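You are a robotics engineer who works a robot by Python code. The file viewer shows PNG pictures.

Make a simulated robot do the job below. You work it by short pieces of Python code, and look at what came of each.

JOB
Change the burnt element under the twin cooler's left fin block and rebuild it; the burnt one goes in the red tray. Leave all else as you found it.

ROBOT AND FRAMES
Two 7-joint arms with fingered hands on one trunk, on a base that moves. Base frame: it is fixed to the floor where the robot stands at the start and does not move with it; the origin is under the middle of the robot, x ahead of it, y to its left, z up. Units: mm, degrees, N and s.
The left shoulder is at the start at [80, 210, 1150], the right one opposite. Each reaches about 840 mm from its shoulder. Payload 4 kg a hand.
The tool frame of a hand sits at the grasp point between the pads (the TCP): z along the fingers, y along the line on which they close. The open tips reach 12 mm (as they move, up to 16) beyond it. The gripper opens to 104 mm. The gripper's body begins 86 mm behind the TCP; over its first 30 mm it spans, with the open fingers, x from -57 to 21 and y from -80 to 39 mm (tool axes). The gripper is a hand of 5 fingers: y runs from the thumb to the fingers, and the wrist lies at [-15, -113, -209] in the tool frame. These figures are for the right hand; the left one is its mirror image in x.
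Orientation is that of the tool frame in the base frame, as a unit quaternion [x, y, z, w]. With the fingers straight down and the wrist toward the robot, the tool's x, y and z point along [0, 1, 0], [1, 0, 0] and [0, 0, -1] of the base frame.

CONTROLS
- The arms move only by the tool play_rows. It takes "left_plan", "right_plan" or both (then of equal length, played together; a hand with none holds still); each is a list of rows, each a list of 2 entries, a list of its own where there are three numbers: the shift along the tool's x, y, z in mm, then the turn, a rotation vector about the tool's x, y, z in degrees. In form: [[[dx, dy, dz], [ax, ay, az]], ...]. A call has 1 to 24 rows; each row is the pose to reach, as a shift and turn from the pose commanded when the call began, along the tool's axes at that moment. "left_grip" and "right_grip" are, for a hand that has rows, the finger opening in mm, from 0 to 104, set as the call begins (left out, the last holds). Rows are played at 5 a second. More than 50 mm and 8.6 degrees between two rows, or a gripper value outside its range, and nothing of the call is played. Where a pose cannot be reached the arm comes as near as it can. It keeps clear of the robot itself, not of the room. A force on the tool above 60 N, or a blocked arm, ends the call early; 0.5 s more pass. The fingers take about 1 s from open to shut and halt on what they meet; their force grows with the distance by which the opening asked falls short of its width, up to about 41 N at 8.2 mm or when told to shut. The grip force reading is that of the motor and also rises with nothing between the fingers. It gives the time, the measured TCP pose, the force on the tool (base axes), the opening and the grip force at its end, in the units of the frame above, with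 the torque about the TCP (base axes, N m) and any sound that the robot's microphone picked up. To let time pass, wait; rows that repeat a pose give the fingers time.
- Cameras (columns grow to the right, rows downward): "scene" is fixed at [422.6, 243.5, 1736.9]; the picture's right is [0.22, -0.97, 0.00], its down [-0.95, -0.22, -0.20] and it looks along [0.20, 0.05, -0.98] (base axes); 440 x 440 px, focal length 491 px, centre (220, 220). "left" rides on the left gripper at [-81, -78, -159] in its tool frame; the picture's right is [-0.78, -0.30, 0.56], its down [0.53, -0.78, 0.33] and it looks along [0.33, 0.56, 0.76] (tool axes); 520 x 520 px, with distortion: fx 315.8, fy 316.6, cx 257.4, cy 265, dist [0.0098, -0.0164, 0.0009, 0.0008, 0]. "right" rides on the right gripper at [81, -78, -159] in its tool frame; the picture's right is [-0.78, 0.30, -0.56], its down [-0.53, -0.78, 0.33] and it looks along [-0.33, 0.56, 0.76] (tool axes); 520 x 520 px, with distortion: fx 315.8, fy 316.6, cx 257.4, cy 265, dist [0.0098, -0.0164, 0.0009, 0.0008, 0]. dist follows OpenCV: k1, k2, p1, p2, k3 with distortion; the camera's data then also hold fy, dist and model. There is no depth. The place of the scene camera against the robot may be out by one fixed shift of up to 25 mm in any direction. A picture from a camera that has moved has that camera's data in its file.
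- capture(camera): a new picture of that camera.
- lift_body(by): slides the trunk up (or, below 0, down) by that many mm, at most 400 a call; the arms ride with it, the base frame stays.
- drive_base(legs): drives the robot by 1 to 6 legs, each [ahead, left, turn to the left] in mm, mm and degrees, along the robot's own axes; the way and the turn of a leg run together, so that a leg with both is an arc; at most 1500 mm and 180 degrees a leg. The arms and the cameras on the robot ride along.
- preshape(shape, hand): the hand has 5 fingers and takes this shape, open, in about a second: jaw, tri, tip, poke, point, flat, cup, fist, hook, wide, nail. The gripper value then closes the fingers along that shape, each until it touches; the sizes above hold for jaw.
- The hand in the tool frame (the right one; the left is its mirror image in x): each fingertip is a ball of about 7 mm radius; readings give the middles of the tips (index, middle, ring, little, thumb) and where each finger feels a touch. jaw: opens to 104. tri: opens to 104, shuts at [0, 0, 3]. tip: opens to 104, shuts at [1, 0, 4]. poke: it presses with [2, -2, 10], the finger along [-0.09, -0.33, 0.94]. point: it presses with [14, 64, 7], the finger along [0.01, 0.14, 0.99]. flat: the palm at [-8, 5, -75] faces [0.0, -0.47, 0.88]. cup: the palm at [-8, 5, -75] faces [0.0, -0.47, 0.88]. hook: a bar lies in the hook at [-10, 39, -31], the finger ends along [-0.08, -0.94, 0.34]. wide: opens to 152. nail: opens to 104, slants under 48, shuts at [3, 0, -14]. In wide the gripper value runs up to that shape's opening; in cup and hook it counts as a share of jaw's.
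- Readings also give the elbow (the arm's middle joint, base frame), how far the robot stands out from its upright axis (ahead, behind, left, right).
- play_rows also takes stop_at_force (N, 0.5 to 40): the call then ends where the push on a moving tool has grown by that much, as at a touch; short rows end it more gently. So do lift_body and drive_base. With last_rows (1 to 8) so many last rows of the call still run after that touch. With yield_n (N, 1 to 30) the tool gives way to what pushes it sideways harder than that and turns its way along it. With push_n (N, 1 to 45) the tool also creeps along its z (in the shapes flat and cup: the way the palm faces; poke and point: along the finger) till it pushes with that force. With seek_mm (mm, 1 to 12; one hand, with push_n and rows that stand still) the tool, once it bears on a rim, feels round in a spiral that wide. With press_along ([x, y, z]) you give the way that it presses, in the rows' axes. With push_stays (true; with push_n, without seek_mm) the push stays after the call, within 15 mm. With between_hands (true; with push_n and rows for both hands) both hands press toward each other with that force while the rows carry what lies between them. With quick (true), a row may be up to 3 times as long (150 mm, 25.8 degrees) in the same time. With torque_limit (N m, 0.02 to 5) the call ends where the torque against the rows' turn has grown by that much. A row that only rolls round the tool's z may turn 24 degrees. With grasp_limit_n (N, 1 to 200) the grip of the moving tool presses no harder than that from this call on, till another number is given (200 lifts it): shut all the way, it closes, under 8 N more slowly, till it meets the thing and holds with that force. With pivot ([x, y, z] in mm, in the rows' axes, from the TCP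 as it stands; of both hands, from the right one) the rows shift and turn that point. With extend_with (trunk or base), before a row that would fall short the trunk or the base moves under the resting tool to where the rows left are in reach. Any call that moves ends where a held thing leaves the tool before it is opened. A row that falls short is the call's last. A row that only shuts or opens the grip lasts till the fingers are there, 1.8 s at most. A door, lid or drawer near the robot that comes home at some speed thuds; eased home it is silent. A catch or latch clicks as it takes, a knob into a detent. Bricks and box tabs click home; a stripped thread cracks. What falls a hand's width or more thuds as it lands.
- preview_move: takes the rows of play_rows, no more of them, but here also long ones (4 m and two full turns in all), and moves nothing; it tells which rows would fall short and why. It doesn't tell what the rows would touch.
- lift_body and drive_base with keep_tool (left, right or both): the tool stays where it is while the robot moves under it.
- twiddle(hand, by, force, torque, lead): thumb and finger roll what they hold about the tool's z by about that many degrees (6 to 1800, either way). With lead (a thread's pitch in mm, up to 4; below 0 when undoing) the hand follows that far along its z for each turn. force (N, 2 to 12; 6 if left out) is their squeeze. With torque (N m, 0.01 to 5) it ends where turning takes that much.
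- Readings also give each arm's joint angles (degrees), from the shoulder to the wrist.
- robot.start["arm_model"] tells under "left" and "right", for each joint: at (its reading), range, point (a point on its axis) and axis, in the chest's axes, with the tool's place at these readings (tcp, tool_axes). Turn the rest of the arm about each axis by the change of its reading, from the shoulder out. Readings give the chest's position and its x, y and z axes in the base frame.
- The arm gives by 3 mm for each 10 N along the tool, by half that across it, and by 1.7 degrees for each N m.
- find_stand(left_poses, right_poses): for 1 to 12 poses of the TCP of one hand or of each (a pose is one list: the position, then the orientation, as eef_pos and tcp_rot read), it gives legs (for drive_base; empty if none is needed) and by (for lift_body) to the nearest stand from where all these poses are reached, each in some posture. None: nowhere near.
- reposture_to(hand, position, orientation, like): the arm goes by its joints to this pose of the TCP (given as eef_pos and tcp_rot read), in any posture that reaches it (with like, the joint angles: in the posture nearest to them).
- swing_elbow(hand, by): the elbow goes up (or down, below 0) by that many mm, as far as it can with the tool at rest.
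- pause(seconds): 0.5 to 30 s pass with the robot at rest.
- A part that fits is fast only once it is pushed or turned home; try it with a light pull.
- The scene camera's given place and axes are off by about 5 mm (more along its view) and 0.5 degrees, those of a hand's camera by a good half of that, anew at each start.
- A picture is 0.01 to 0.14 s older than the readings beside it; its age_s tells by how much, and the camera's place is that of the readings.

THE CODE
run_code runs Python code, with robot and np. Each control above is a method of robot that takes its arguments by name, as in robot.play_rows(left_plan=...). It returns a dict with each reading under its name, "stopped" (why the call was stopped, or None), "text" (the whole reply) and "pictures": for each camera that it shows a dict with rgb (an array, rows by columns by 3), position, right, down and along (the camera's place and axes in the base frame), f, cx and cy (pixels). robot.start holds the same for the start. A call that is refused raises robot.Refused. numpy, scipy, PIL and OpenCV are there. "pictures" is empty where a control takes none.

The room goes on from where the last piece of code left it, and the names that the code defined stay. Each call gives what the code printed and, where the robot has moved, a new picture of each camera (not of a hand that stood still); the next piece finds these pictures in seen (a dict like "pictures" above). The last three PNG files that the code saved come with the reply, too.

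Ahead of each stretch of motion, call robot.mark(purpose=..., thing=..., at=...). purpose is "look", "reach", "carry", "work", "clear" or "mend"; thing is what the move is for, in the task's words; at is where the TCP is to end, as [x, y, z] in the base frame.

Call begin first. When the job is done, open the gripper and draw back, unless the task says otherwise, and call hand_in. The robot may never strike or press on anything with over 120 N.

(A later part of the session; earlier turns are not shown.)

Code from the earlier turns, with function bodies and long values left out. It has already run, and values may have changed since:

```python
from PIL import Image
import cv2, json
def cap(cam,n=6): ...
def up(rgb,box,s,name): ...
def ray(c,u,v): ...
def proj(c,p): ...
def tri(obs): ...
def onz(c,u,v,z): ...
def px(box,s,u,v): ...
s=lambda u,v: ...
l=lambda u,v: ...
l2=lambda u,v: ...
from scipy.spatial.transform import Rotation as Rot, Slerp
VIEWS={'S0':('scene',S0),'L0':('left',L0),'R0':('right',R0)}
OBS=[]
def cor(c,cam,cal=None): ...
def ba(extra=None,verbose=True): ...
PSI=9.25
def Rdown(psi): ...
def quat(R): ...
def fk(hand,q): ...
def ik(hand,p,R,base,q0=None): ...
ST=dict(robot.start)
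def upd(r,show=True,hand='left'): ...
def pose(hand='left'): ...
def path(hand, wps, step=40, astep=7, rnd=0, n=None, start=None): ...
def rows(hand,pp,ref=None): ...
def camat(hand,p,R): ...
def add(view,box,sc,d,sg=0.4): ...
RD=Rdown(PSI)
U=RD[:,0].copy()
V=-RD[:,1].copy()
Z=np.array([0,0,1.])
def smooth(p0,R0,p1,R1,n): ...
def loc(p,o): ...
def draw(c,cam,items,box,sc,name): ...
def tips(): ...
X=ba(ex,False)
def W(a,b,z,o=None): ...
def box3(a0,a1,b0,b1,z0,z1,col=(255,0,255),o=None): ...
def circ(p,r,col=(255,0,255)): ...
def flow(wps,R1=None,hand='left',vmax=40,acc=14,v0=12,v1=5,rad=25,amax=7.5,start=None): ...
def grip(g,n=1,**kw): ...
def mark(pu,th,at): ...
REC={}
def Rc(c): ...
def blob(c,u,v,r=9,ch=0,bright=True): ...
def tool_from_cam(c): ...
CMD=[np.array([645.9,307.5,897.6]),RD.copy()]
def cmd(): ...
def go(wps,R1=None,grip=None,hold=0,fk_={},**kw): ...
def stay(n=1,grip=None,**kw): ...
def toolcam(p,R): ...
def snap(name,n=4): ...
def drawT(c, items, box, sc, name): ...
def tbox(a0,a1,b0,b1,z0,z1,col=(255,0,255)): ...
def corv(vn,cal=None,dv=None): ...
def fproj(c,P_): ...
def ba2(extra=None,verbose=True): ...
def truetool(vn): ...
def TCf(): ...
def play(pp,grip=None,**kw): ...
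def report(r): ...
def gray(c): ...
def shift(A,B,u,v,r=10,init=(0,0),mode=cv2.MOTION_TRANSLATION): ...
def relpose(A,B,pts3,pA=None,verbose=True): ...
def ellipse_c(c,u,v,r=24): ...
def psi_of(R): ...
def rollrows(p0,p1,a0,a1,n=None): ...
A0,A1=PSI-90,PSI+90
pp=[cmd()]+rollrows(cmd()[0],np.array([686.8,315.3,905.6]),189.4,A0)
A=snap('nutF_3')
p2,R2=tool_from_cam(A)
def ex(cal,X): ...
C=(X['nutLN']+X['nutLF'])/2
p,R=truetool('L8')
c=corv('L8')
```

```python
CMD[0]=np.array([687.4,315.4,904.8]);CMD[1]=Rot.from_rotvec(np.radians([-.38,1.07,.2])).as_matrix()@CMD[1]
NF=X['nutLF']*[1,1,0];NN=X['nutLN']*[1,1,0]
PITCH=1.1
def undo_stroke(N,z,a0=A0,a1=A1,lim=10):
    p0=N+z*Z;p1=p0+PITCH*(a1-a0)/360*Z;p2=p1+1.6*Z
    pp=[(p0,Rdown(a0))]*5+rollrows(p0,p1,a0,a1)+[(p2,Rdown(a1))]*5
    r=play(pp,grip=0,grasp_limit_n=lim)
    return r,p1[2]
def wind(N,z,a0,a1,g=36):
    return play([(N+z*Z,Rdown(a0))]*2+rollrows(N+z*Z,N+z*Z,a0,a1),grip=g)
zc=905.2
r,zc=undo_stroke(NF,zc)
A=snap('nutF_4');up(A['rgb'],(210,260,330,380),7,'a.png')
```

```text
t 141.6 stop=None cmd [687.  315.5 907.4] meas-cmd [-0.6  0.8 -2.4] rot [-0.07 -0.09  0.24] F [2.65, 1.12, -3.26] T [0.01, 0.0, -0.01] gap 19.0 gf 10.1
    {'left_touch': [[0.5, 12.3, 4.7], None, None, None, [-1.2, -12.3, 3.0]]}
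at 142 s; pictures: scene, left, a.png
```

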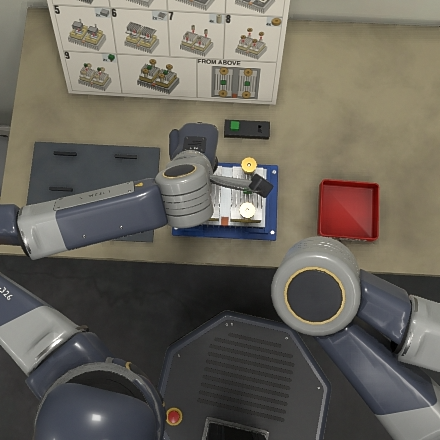

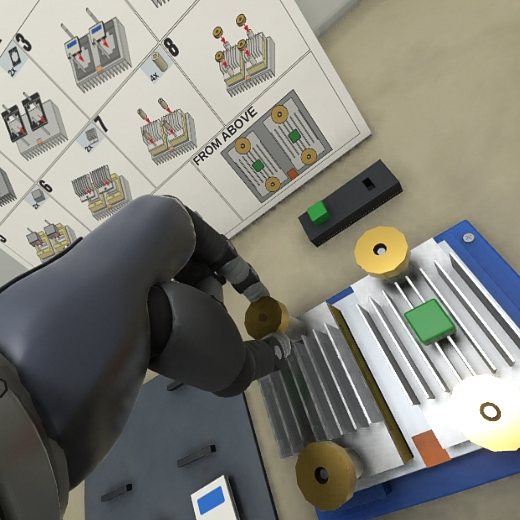

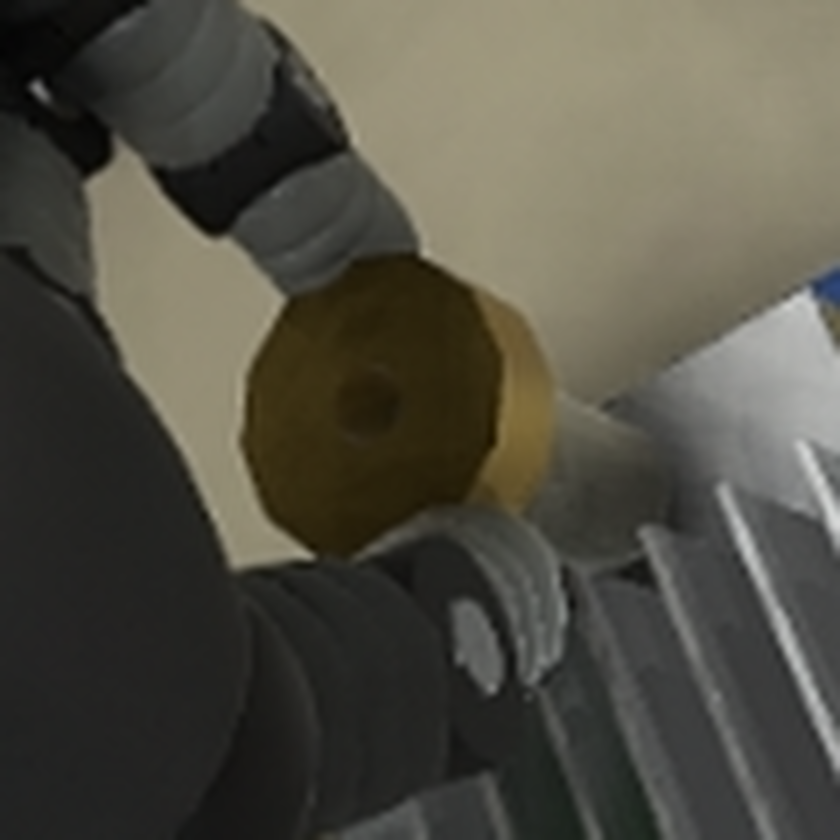

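```python
up(A['rgb'],(40,0,200,110),8,'b.png');VIEWS['L9']=('left',A)
NF=NF+np.array([0.3,0.1,0])
for i in range(7):
    wind(NF,zc,A1,A0)
    r,zc=undo_stroke(NF,zc)
    if r['stopped'] or r['left_mean force'][2]>-1.6: break
print(i,zc)
A=snap('nutF_5');up(A['rgb'],(210,260,330,380),7,'a.png')
```

```text
t 144.6 stop=None cmd [687.3 315.6 905.8] meas-cmd [-0.3  1.5 -0.4] rot [-0.17  0.15  0.08] F [0.5, 0.5, -0.4] T [0.0, -0.04, -0.02] gap 36.9 gf 0.1
t 149.9 stop=None cmd [687.3 315.6 907.9] meas-cmd [-1.6  1.9 -0.7] rot [ 0.25 -0.06  0.24] F [-0.73, 0.21, -0.33] T [-0.01, 0.02, 0.04] gap 21.9 gf 9.9
    {'left_touch': [[-0.3, 13.0, 4.2], None, None, None, [-1.1, -12.2, 3.7]]}
0 906.3
at 150 s; pictures: scene, b.png, a.png
```

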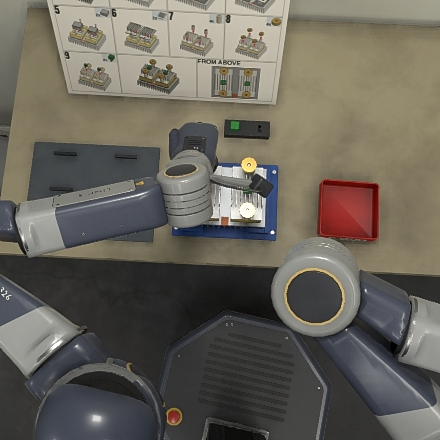

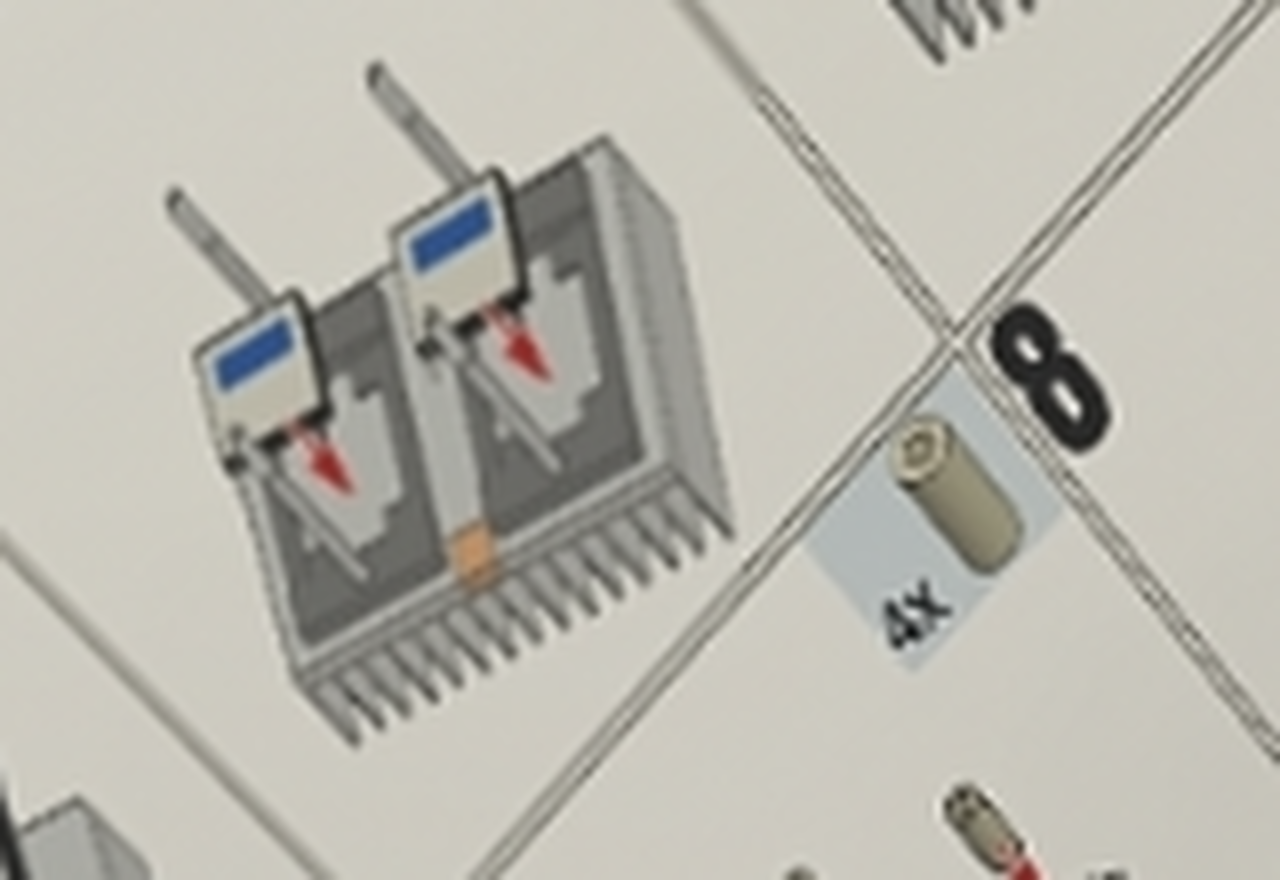

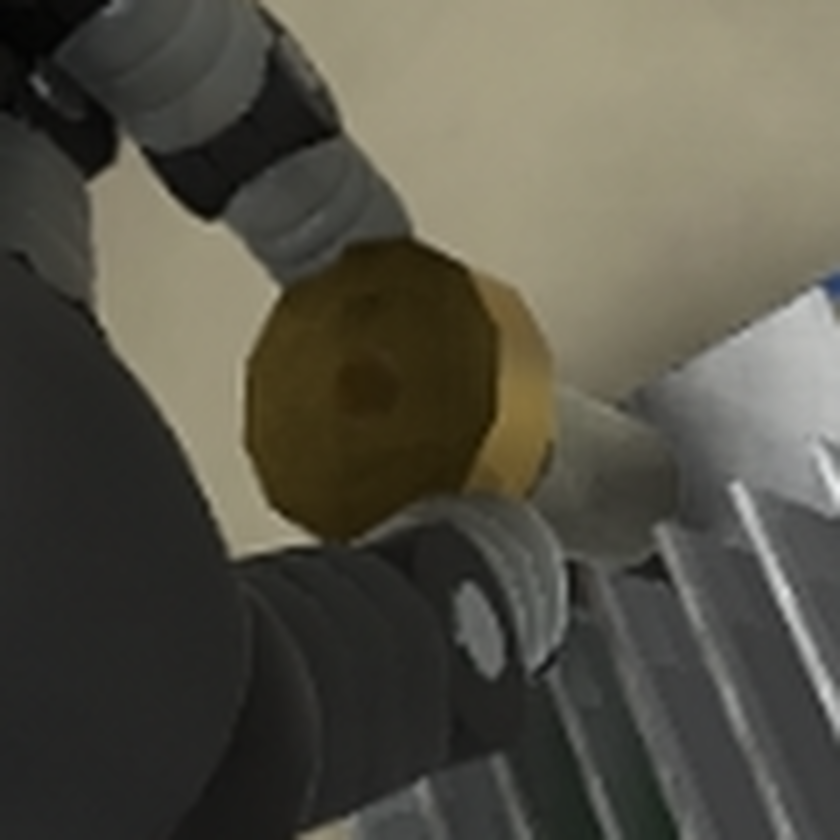

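```python
PL=X['pedL']*[1,1,0];PM=X['pedM']*[1,1,0]
mark('carry','far thumb nut to the mat',PL+822*Z)
p=cmd()[0];T_=PL+0.8*U+1.5*V
r=go([p+40*Z,T_+935*Z,T_+830*Z],RD,fk_=dict(rad=30,v0=6,v1=8))
A=snap('nutF_over_ped');up(A['rgb'],(200,250,360,410),5,'a.png')
```

```text
t 153.7 stop=None cmd [546.9 600.  830. ] meas-cmd [-2.2 -0.  -0.1] rot [0.11 0.01 0.27] F [0.0, 0.0, -0.4] T [0.0, -0.02, 0.0] gap 22.1 gf 10.1
    {'left_touch': [[-0.5, 13.3, 3.7], None, None, None, [-0.2, -12.7, 2.9]]}
at 154 s; pictures: scene, left, a.png
```

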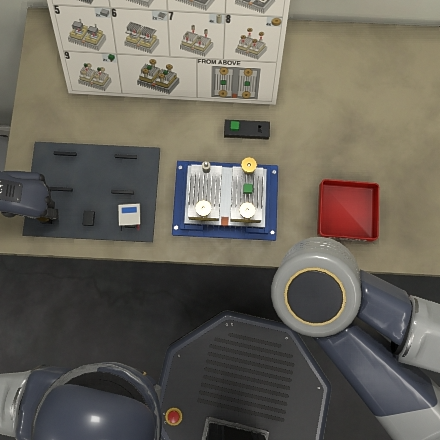

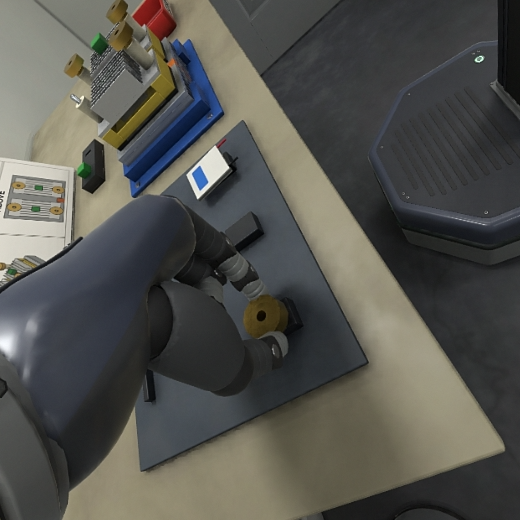

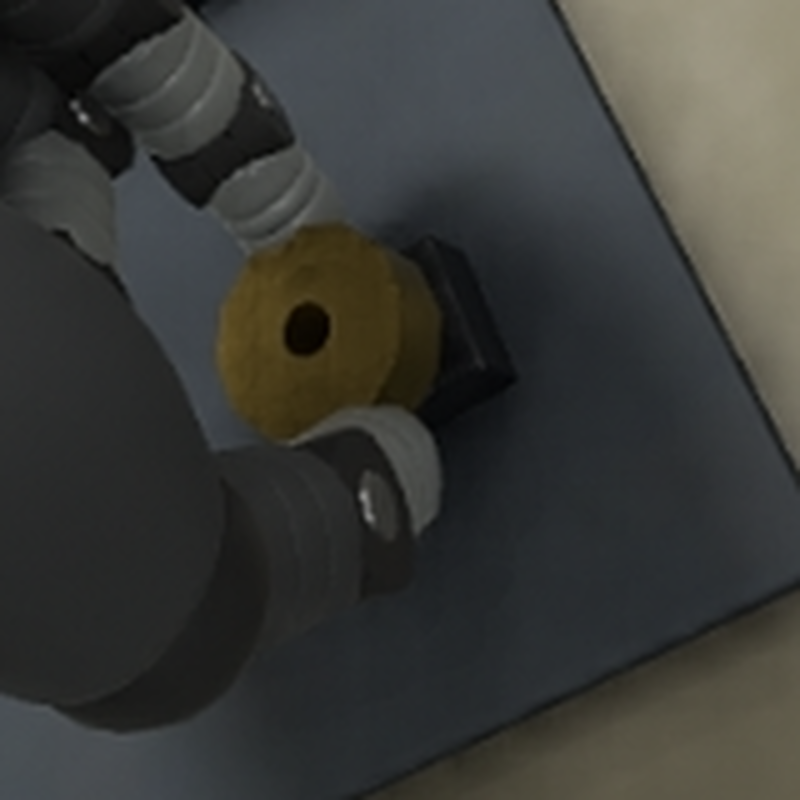

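```python
TC=TCf()
a=onz(TC,*px((200,250),5,432,235),15.5);b=onz(TC,*px((200,250),5,486,368),15.5);nt=onz(TC,*px((200,250),5,306,328),-1.6);print(a,b,nt)
d=(a+b)/2+[15,0,0]-nt;print(d)
p=cmd()[0];q=p+RD@np.clip([d[0],d[1],0],-3,3)
r=play([(q-dz*Z,RD) for dz in(3,5,6.5,8,9.5,11)],stop_at_force=2)
A=snap('nutF_on_ped');up(A['rgb'],(200,250,360,410),5,'a.png')
```

```text
[-12.9  12.5  15.5] [-12.7  -6.7  15.5] [-0.1  1.8 -1.6]
[ 2.3  1.1 17.1]
planned end [549.4 599.3 819. ]
t 154.9 stop=stopped in row 3 (left hand): the force on the tool changed by as much as was asked; the commanded pose now lies on the row's line, as far along as the tool got cmd [549.4 599.3 825.9] meas-cmd [-0.5 -0.4  0. ] rot [0.11 0.01 0.27] F [-0.2, 0.5, 1.5] T [0.0, 0.01, -0.02] gap 21.2 gf 10.3
    {'left_touch': [[-0.3, 13.3, 3.6], None, None, None, [-0.2, -11.9, 2.9]]}
at 155 s; pictures: scene, left, a.png
```

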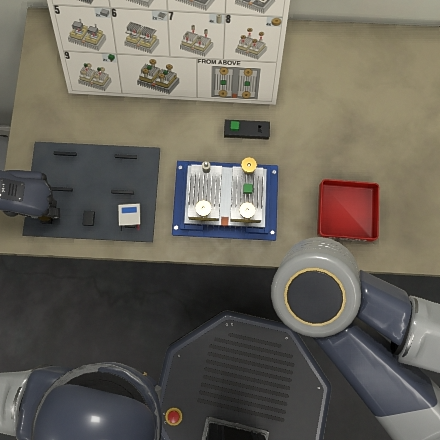

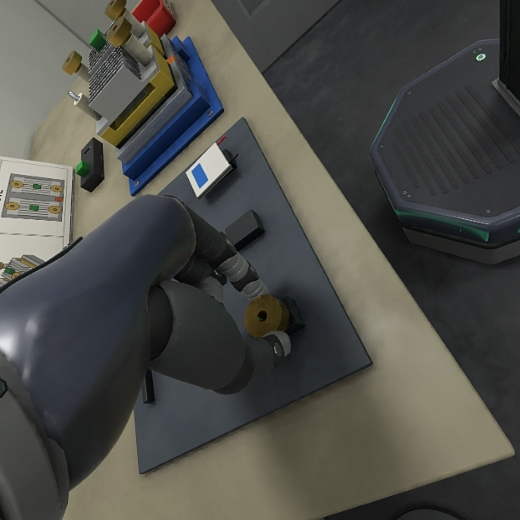

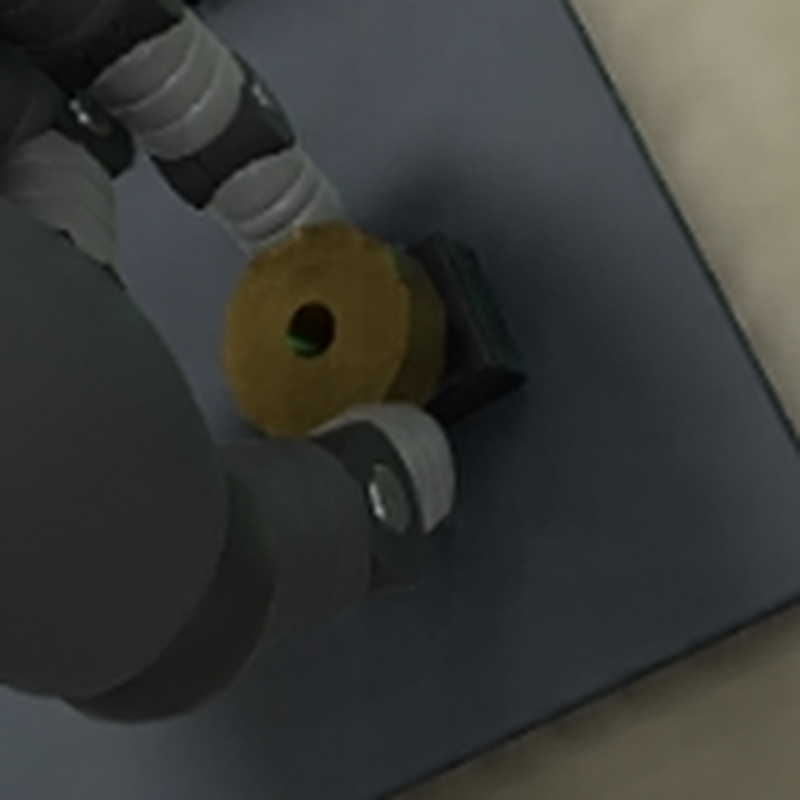

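```python
REC['nutF_park']=cmd()
mark('clear','far thumb nut',cmd()[0]+30*Z)
stay(1,grip=36)
mark('reach','near thumb nut of the left fin block',NN+902*Z)
p=cmd()[0]
r=go([p+120*Z,NN+945*Z,NN+920*Z],Rdown(A0),fk_=dict(rad=45,v0=8,v1=8))
A=snap('nutN_hover');print(ST['left_joint angles'])
draw(A,'left',[circ(X['nutLN'],13.2),(X['nutLN'],(255,0,255))],(200,250,360,410),5,'a.png')
```

```text
t 156.4 stop=None cmd [549.4 599.3 825.9] meas-cmd [-1.9  1.   0.7] rot [0.11 0.01 0.27] F [0.08, -0.09, 0.16] T [-0.02, -0.04, 0.0] gap 36.3 gf 0.0
t 160.3 stop=None cmd [606.  301.9 920. ] meas-cmd [ 1.  -0.6 -0.8] rot [0.32 0.03 0.24] F [0.4, 0.2, -0.6] T [0.0, 0.03, -0.02] gap 36.6 gf 0.0
[37.0, 94.4, -97.8, 82.0, 125.4, -104.7, -123.7]
at 160 s; pictures: scene, left, a.png
```

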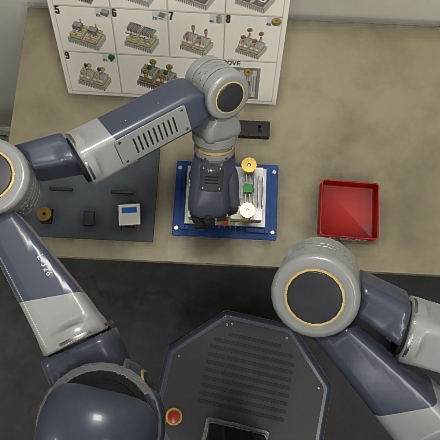

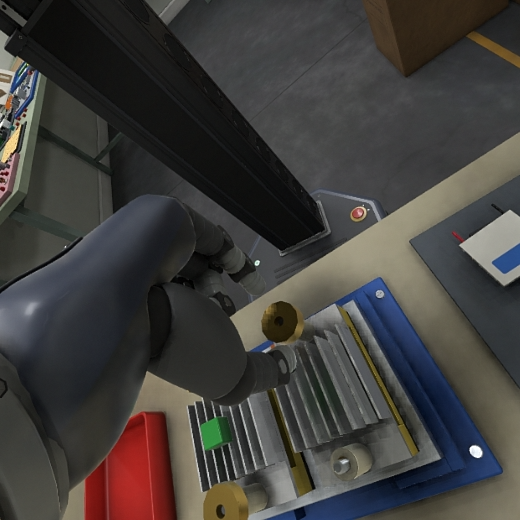

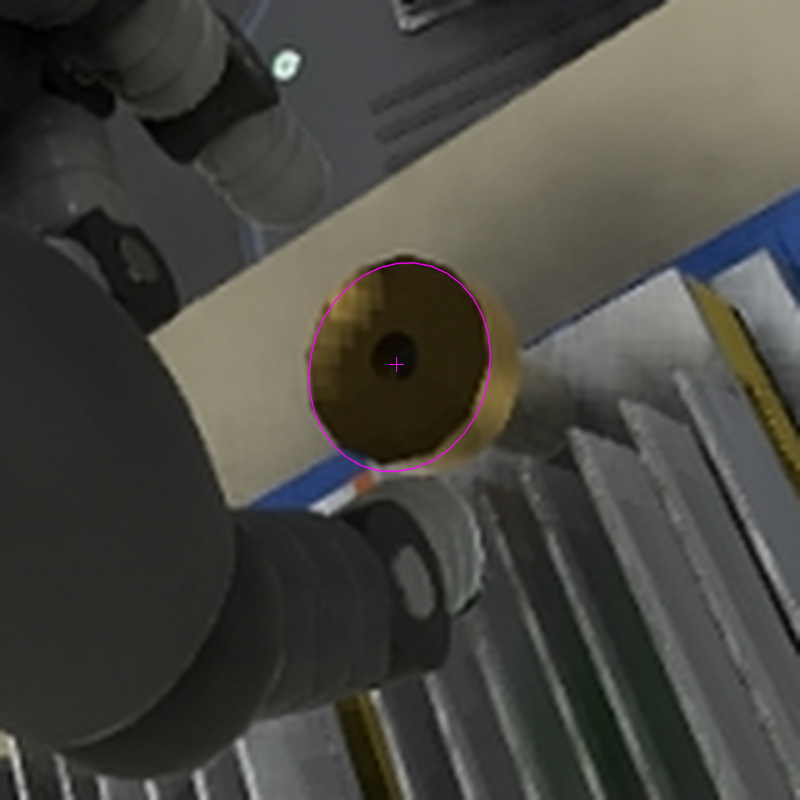

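```python
VIEWS['L10']=('left',A)
nt=onz(TCf(),*px((200,250),5,394,356),16.4);print(nt)
up(A['rgb'],(300,410,400,500),8,'a.png')
p=cmd()[0];NN=(p+cmd()[1]@np.clip([nt[0],nt[1],0],-1.5,1.5)*0.7)*[1,1,0];print(NN)
r=play([(NN+z*Z,Rdown(A0)) for z in(914,907,903,902)])
mark('work','near thumb nut of the left fin block',NN+908*Z)
p0=NN+902*Z
r=play([(p0,Rdown(A0))]*5+[(p0,Rdown(A0+a)) for a in(2,5,8,8,8,8)],grip=0,grasp_limit_n=22,torque_limit=0.8)
```

```text
[-1.5  1.2 16.4]
[605.02589092 302.81812427   0.        ]
t 161.3 stop=None cmd [605.  302.8 902. ] meas-cmd [-0.2 -1.3 -2.1] rot [ 0.25 -0.06  0.41] F [0.1, 0.8, 0.3] T [0.01, 0.0, 0.01] gap 36.6 gf 0.0
t 164.5 stop=None cmd [605.  302.8 902. ] meas-cmd [ 0.5  3.  -1.6] rot [ 0.3   0.21 -0.  ] F [1.58, 4.13, -0.16] T [-0.01, 0.02, -0.02] gap 20.1 gf 22.1
    {'left_touch': [[-1.4, 11.9, 3.1], None, None, None, [-1.3, -11.4, 1.8]]}
at 165 s; pictures: scene, left, a.png
```

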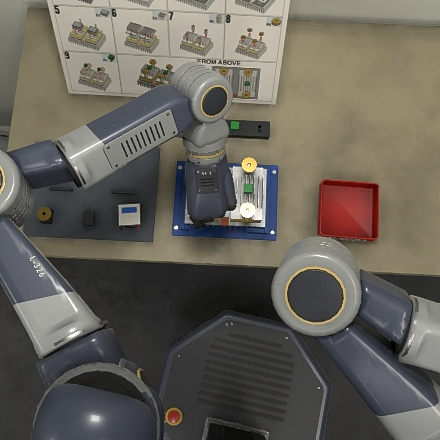

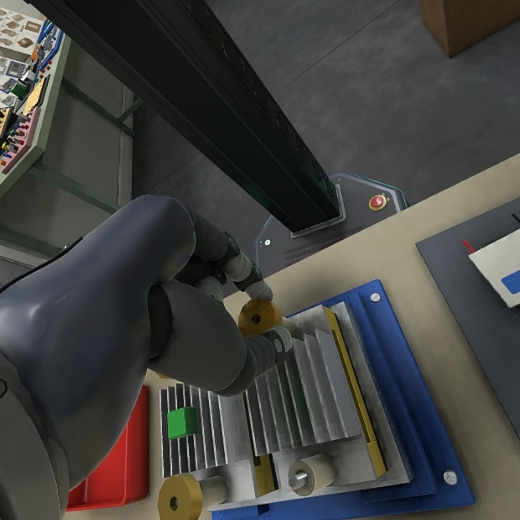

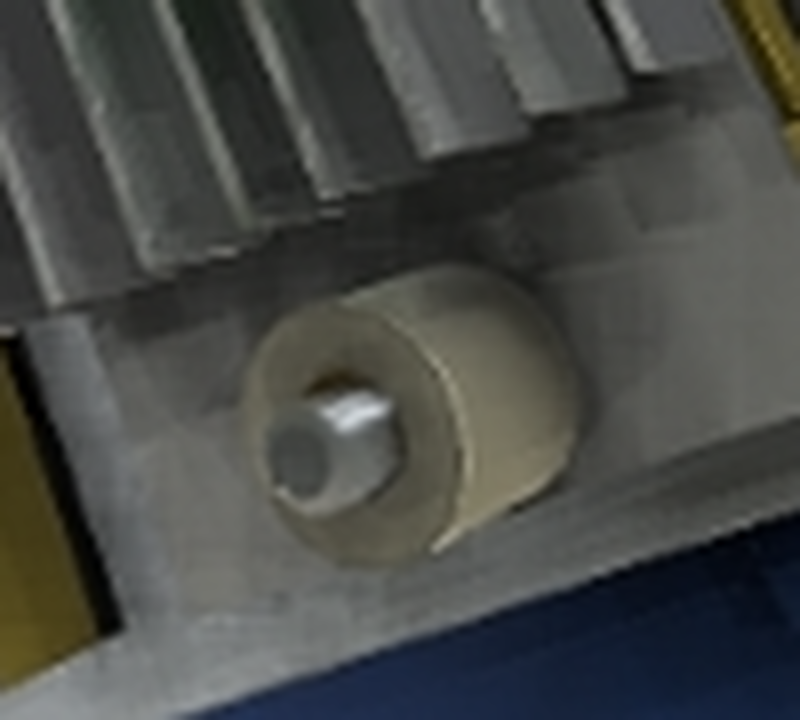

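```python
CMD[0][2]-=1.0
NN=NN+np.array([0.4,0.0,0])
zc=901.0
p0=cmd()[0];p1=NN+(zc+0.55)*Z;zc+=0.55
r=play(rollrows(p0,p1,A0+8,A1)+[(p1,Rdown(A1))]*2,grasp_limit_n=12)
A=snap('nutN_1')
wind(NN,zc+0.3,A1,A0)
r,zc=undo_stroke(NN,zc+0.3)
B=snap('nutN_2')
Image.fromarray(np.hstack([cv2.resize(c_['rgb'][260:380,220:330],None,fx=6,fy=6,interpolation=cv2.INTER_LANCZOS4) for c_ in(A,B)])).save('a.png')
```

```text
t 167.6 stop=None cmd [605.4 302.8 901.6] meas-cmd [ 0.3 -4.2  1.2] rot [-0.71 -0.3   0.24] F [3.14, -6.68, -0.79] T [-0.05, 0.02, -0.02] gap 20.5 gf 11.6
    {'left_touch': [[0.7, 13.6, 3.3], None, None, None, [-1.3, -11.5, 2.8]]}
t 172.7 stop=None cmd [605.4 302.8 901.8] meas-cmd [-0.4  0.8  0.8] rot [ 0.01 -0.16 -0.08] F [-0.7, 0.0, -0.3] T [0.0, 0.0, 0.01] gap 37.1 gf 0.1
t 177.9 stop=None cmd [605.4 302.8 904. ] meas-cmd [-0.4  0.6 -0.4] rot [-0.24 -0.1   0.41] F [2.49, -0.93, -1.03] T [0.02, 0.0, -0.04] gap 18.6 gf 9.8
    {'left_touch': [[0.1, 12.7, 4.2], None, None, None, [0.2, -11.8, 2.9]]}
at 178 s; pictures: scene, left, a.png
```

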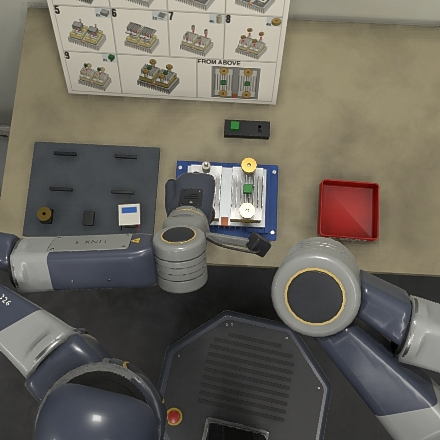

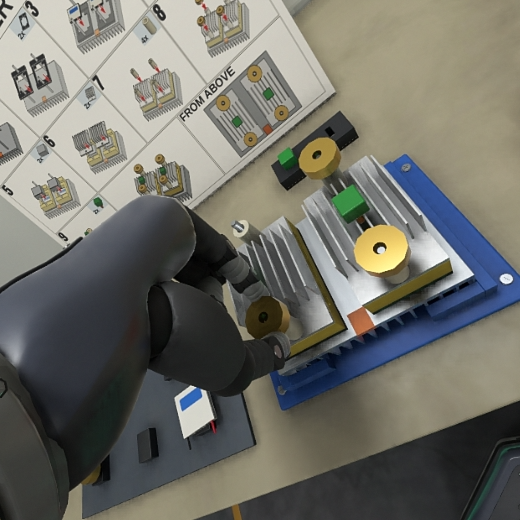

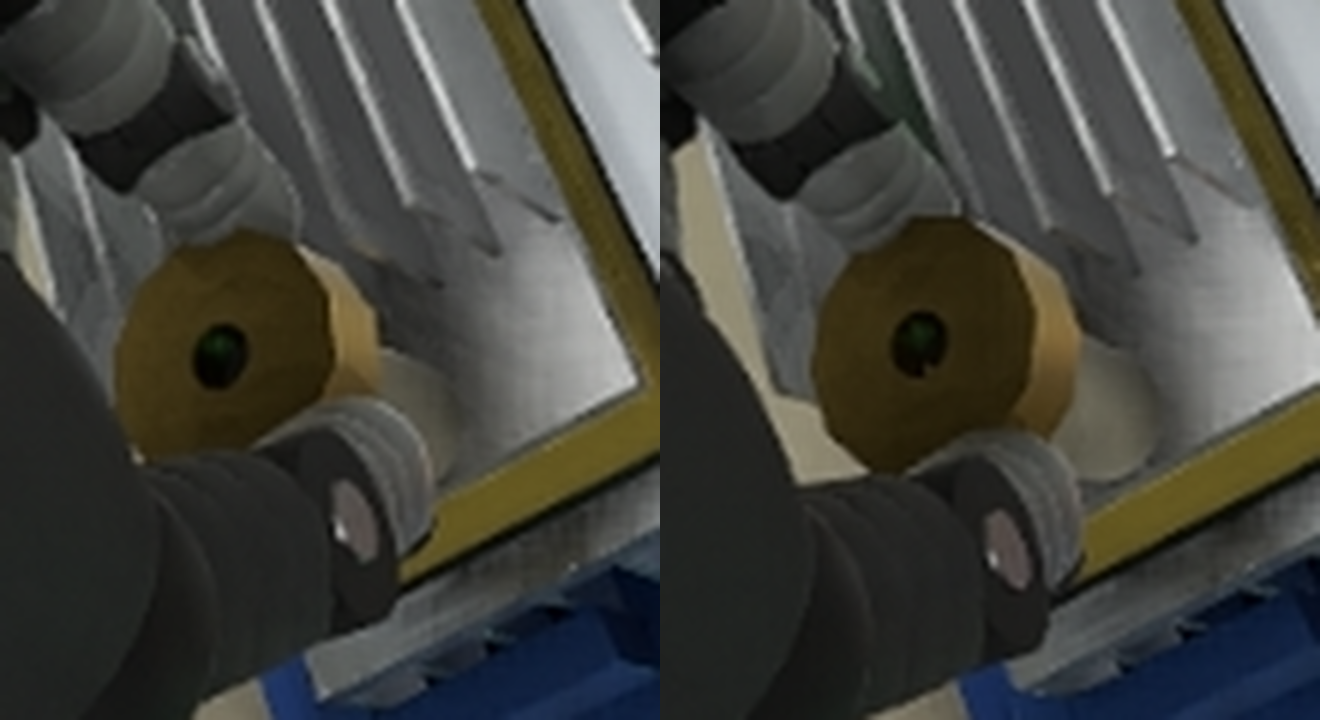

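```python
def undo_stroke(N,z,a0=A0,a1=A1,lim=10,pull=2.2):
    p0=N+z*Z;p1=p0+PITCH*(a1-a0)/360*Z;p2=p1+pull*Z
    pp=[(p0,Rdown(a0))]*5+rollrows(p0,p1,a0,a1)+([(p2,Rdown(a1))]*5 if pull else [])
    r=play(pp,grip=0,grasp_limit_n=lim)
    return r,p1[2]
NN=NN+np.array([0.3,-0.1,0])
for i in range(3):
    wind(NN,zc,A1,A0)
    r,zc=undo_stroke(NN,zc,pull=2.2 if i==2 else 0)
    if r['stopped']: break
A=REC['nutN_2'];B=snap('nutN_5')
SP2=[X[k] for k in('screwNR','screwFR','nutRN','nutRF','greenR','orange','screwNL','elFL','elNR','matNR','holderR','boardR')]
pB=relpose(A,B,SP2)
cA=cor(toolcam(*A['cmd']),'left');cB=cor(toolcam(*pB),'left')
a=np.array([262.9,316.9]);d,cc=shift(A,B,*a,r=16);print(d,cc)
P0=onz(cA,*a,904.1)
for dz in(0,1,1.5,2,2.5,3): print(dz,fproj(cB,P0+dz*Z)-a)
Image.fromarray(np.hstack([cv2.resize(c_['rgb'][260:380,220:330],None,fx=6,fy=6,interpolation=cv2.INTER_LANCZOS4) for c_ in(A,B)])).save('a.png')
```

```text
t 180.9 stop=None cmd [605.7 302.7 902.4] meas-cmd [-1.4  1.7  0.8] rot [0.32 0.03 0.24] F [-0.4, -0.5, -0.3] T [0.0, -0.04, 0.05] gap 34.4 gf 0.1
t 185.5 stop=None cmd [605.7 302.7 902.9] meas-cmd [ 0.3  0.5 -0. ] rot [-0.2  -0.59  0.08] F [0.7, -0.7, -1.2] T [0.01, -0.04, -0.03] gap 22.6 gf 10.1
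    {'left_touch': [[-0.2, 13.4, 3.3], None, None, None, [-0.5, -12.2, 2.1]]}
t 189.3 stop=None cmd [605.7 302.7 902.9] meas-cmd [ 0.3  0.6 -0.2] rot [-0.15 -0.17 -0.01] F [-1.3, -0.7, 0.2] T [-0.01, -0.01, 0.04] gap 37.7 gf 0.2
t 193.7 stop=None cmd [605.7 302.7 903.5] meas-cmd [0.5 1.9 0.4] rot [-0.14 -0.34  0.24] F [0.7, -0.3, -0.8] T [0.01, 0.03, -0.04] gap 20.9 gf 9.7
    {'left_touch': [[-0.4, 11.9, 3.8], None, None, None, [-1.8, -12.6, 2.6]]}
t 197.6 stop=None cmd [605.7 302.7 903.5] meas-cmd [-0.7  0.3  0.4] rot [0.16 0.01 0.08] F [-0.1, -0.7, -0.1] T [0.02, 0.01, 0.02] gap 35.2 gf 0.0
t 202.9 stop=None cmd [605.7 302.7 906.2] meas-cmd [ 0.2  0.1 -1.9] rot [-0.07 -0.09  0.41] F [2.11, -0.84, -3.01] T [0.0, 0.0, -0.03] gap 18.8 gf 10.6
    {'left_touch': [[-0.3, 11.7, 4.4], None, None, None, [-1.0, -11.0, 2.4]]}
n 11 rms 0.10 B true - B cmd [-0.14  0.4  -0.82  0.15  0.01 -0.07]
[0.33480835 0.03128052] 0.9570191116622737
0 [1.79870682 0.62232376]
1 [0.8939235  0.28590867]
1.5 [0.43878019 0.11668233]
2 [-0.01821255 -0.05322872]
2.5 [-0.47706606 -0.22382865]
3 [-0.93779179 -0.3951217 ]
at 203 s; pictures: scene, a.png
```

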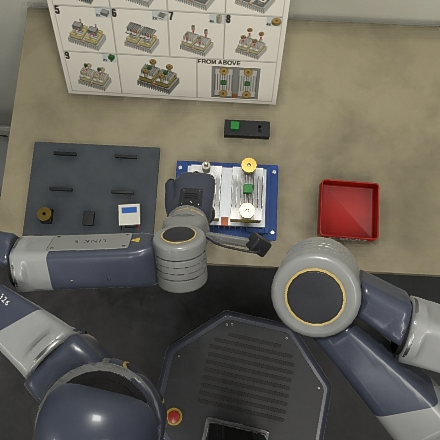

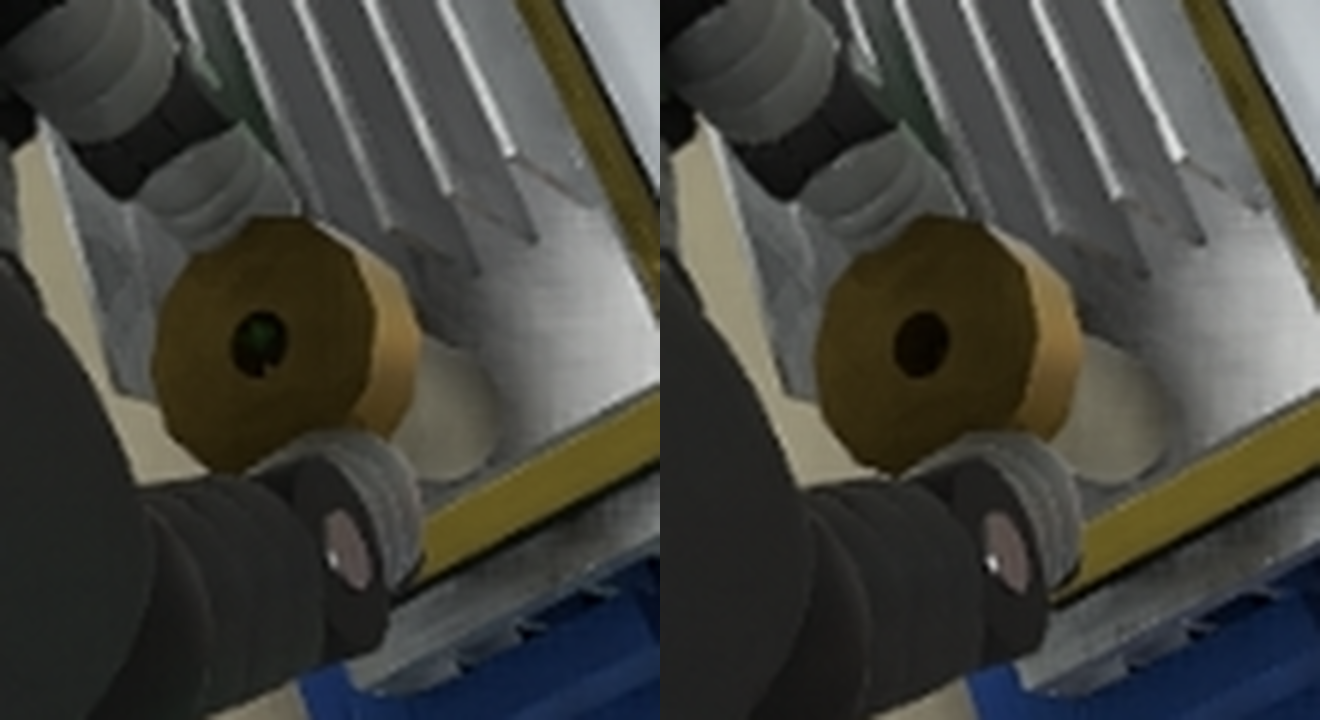

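```python
PITCH=1.0
for i in range(6):
    wind(NN,zc,A1,A0)
    r,zc=undo_stroke(NN,zc)
    if r['stopped'] or r['left_mean force'][2]>-1.2: break
print(i,zc)
B=snap('nutN_free');up(B['rgb'],(210,260,330,380),7,'a.png')
```

```text
t 205.9 stop=None cmd [605.7 302.7 904. ] meas-cmd [ 0.1  0.9 -0.4] rot [-0.1   0.24  0.41] F [0.9, -0.4, 0.1] T [0.0, 0.02, -0.02] gap 38.1 gf 0.1
t 211.6 stop=None cmd [605.7 302.7 906.7] meas-cmd [-0.6  1.5 -0.5] rot [ 0.19 -0.31  0.24] F [1.14, -0.44, -6.04] T [0.0, 0.0, -0.04] gap 20.0 gf 9.6
    {'left_touch': [[-0.1, 13.7, 4.2], None, None, None, [-0.7, -11.8, 2.1]]}
t 214.3 stop=None cmd [605.7 302.7 904.5] meas-cmd [-0.7 -0.1 -0.6] rot [ 0.34 -0.14 -0.08] F [-0.4, -0.3, -0.4] T [0.02, 0.02, 0.02] gap 34.9 gf 0.1
t 219.6 stop=None cmd [605.7 302.7 907.2] meas-cmd [-0.5 -0.4 -0.8] rot [-0.06 -0.25  0.16] F [1.61, 1.48, -4.35] T [0.04, -0.01, -0.01] gap 19.9 gf 10.3
    {'left_touch': [[0.6, 13.5, 3.6], None, None, None, [-1.3, -11.6, 3.2]]}
t 222.6 stop=None cmd [605.7 302.7 905. ] meas-cmd [-1.1  0.3  0.2] rot [-0.07 -0.09 -0.01] F [0.1, -0.9, -0.2] T [-0.03, -0.01, 0.01] gap 34.8 gf 0.1
t 227.9 stop=None cmd [605.7 302.7 907.7] meas-cmd [ 1.   1.3 -1.8] rot [0.   0.   0.08] F [1.97, 0.93, -2.98] T [0.0, 0.02, -0.05] gap 20.1 gf 9.8
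    {'left_touch': [[-0.8, 12.2, 4.7], None, None, None, [-0.1, -13.1, 2.4]]}
t 230.9 stop=None cmd [605.7 302.7 905.5] meas-cmd [-0.9  0.6  0.4] rot [ 0.09 -0.07  0.16] F [0.2, -0.2, -0.3] T [-0.03, -0.01, 0.02] gap 35.2 gf 0.0
t 235.8 stop=None cmd [605.7 302.7 908.2] meas-cmd [-0.7  1.1 -0.4] rot [-0.06 -0.25  0.41] F [2.21, 0.31, -0.28] T [0.02, -0.02, 0.03] gap 17.0 gf 10.2
    {'left_touch': [[-0.7, 12.7, 4.8], None, None, None, [0.0, -13.1, 2.4]]}
3 906.0499999999997
at 236 s; pictures: scene, left, a.png
```

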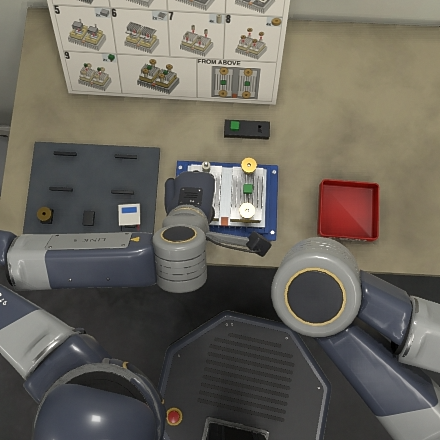

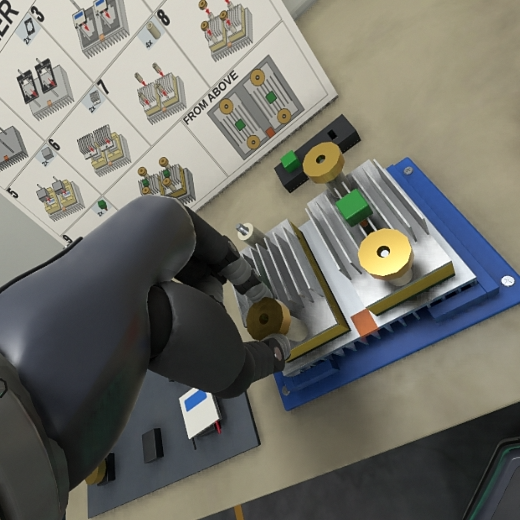

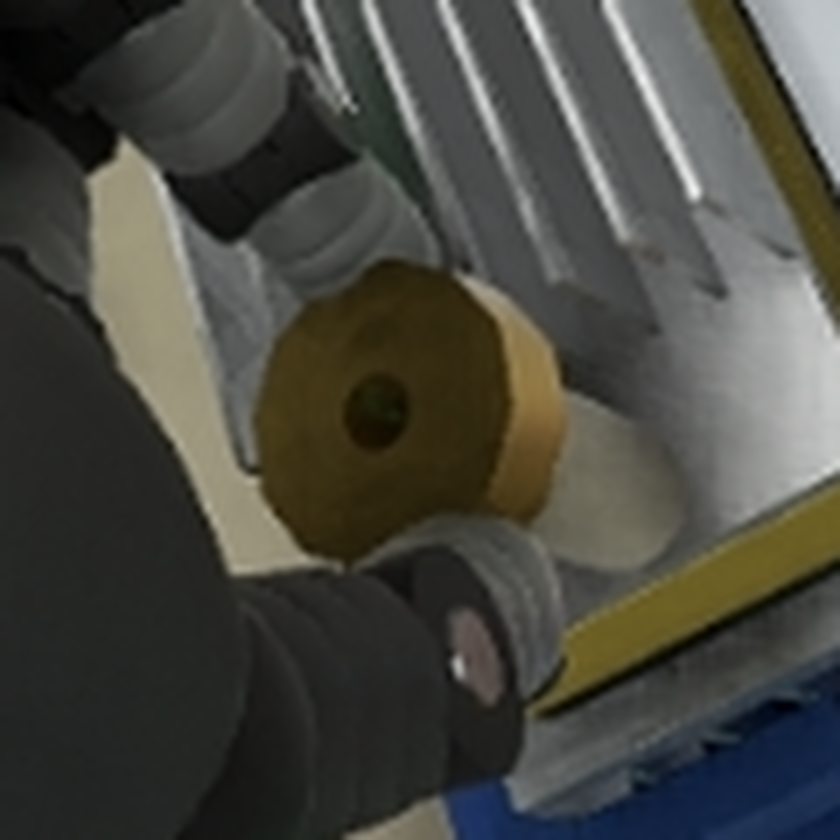

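```python
mark('carry','near thumb nut to the mat',PM+826*Z)
p=cmd()[0]
r=play([(p+d*Z,Rdown(A1)) for d in(1.5,3.5,6,9)],stop_at_force=4)
B=snap('nutN_up');up(B['rgb'],(210,260,330,380),7,'a.png')
```

```text
t 237.0 stop=None cmd [605.7 302.7 917.2] meas-cmd [-1.3  0.3 -0.3] rot [-0.06 -0.25  0.41] F [-0.1, -0.1, -0.4] T [-0.01, -0.03, 0.01] gap 17.4 gf 9.9
    {'left_touch': [[-1.0, 11.2, 4.7], None, None, None, [-2.1, -13.6, 3.3]]}
at 237 s; pictures: scene, left, a.png
```

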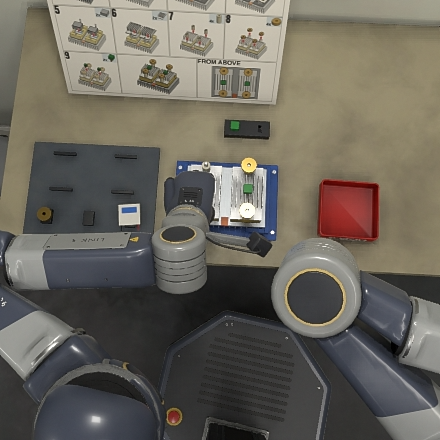

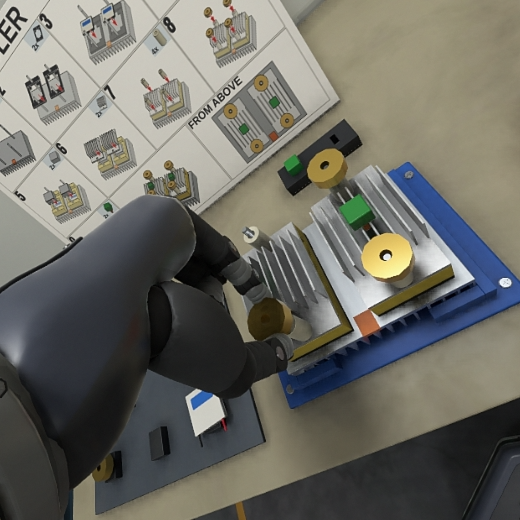

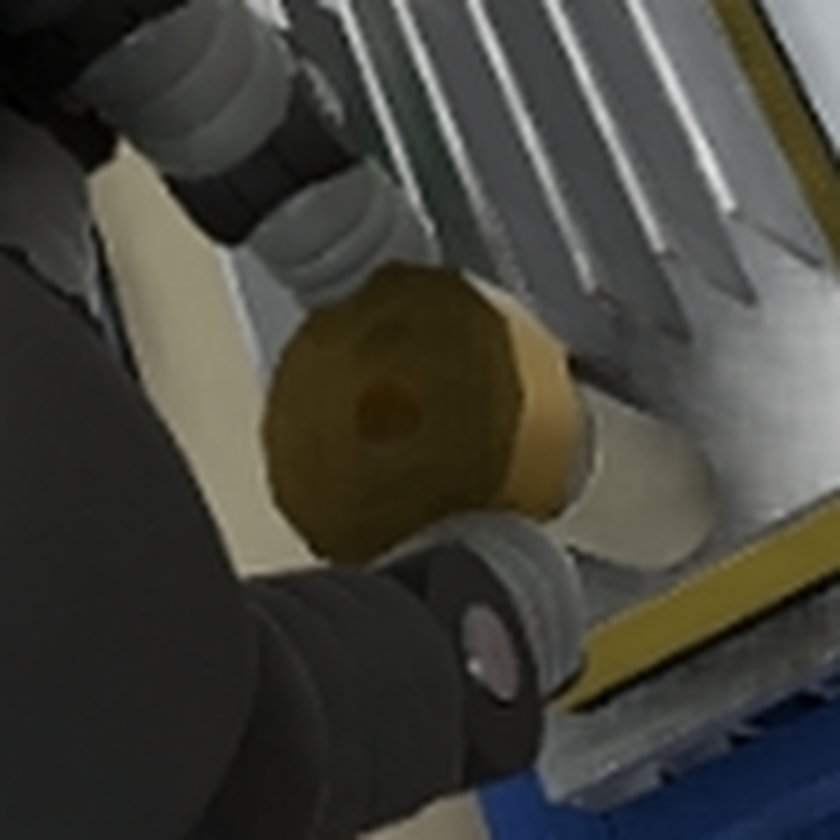

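```python
nt=onz(TCf(),*px((210,260),7,388,411),-1.5);print(nt)
p=cmd()[0];T_=PM-RD@np.array([nt[0],nt[1],0])+1.0*U
r=go([p+22*Z,T_+925*Z,T_+832*Z],RD,fk_=dict(rad=22,v0=8,v1=8))
q=cmd()[0]
r=play([(q-dz*Z,RD) for dz in(2.5,4.5,6,7.5,9,10.5)],stop_at_force=2)
A=snap('nutN_on_ped');up(A['rgb'],(200,250,360,410),5,'a.png')
```

```text
[-1.9 -1.3 -1.5]
t 240.7 stop=None cmd [562.3 518.2 832. ] meas-cmd [-0.9  0.6 -0.3] rot [-0.22 -0.13  0.39] F [0.0, -0.2, -0.3] T [0.0, 0.03, -0.05] gap 17.7 gf 10.0
    {'left_touch': [[-1.3, 11.1, 4.2], None, None, None, [-1.0, -14.2, 3.5]]}
planned end [562.3 518.2 821.5]
t 242.2 stop=stopped in row 5 (left hand): the force on the tool changed by as much as was asked; the commanded pose now lies on the row's line, as far along as the tool got cmd [562.3 518.2 826.7] meas-cmd [-3.6  2.6  0. ] rot [-0.21 -0.25  0.39] F [0.2, -0.5, -0.1] T [0.02, -0.02, 0.03] gap 17.4 gf 9.8
    {'left_touch': [[-0.4, 9.8, 5.0], None, None, None, [-0.7, -14.7, 2.3]]}
at 242 s; pictures: scene, left, a.png
```

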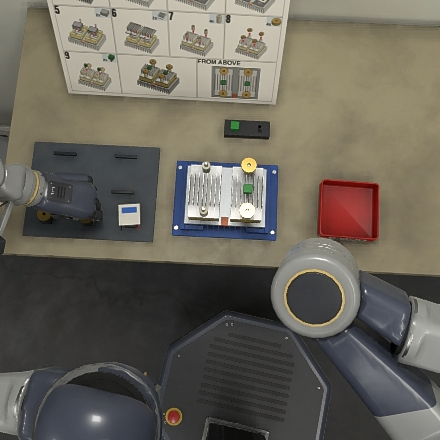

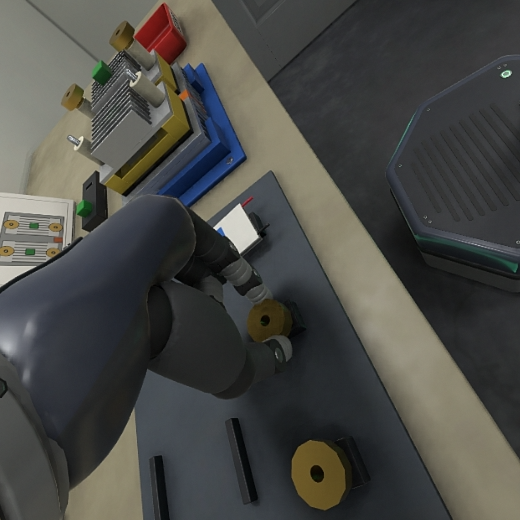

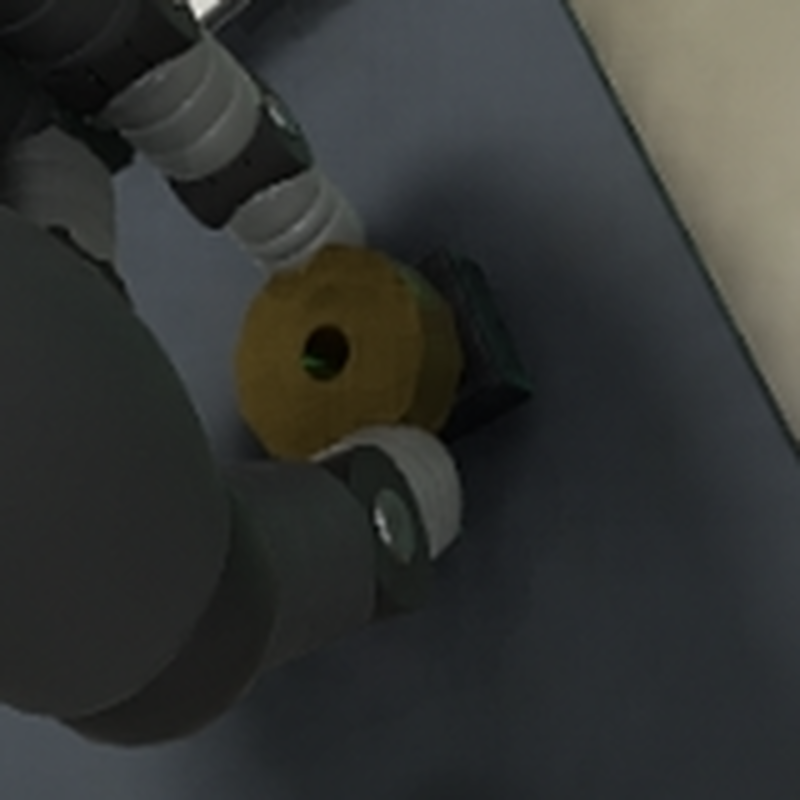

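```python
REC['nutN_park']=cmd()
mark('clear','near thumb nut',cmd()[0]+30*Z)
stay(1,grip=34)
SN=X['nutLN']*[1,1,0];SF=X['nutLF']*[1,1,0]
mark('reach','near sleeve',SN+890*Z)
p=cmd()[0]
r=go([p+115*Z,SN+940*Z,SN+916*Z],RD,fk_=dict(rad=45,v0=8,v1=8))
A=snap('slN_hover')
draw(A,'left',[circ(SN+893*Z,7.75),circ(SN+864*Z,7.75),circ(SN+900*Z,2)],(230,270,350,390),7,'a.png')
```

```text
t 243.7 stop=None cmd [562.3 518.2 826.7] meas-cmd [-3.5  2.7 -0.2] rot [-0.21 -0.25  0.39] F [-0.13, -0.06, 0.12] T [-0.01, 0.01, -0.02] gap 35.3 gf 0.0
t 246.6 stop=None cmd [606.  301.9 916. ] meas-cmd [-0.4 -0.1 -0.1] rot [-0.22 -0.13  0.39] F [0.5, -0.1, 0.7] T [-0.01, 0.02, -0.01] gap 36.6 gf 0.0
at 247 s; pictures: scene, left, a.png
```

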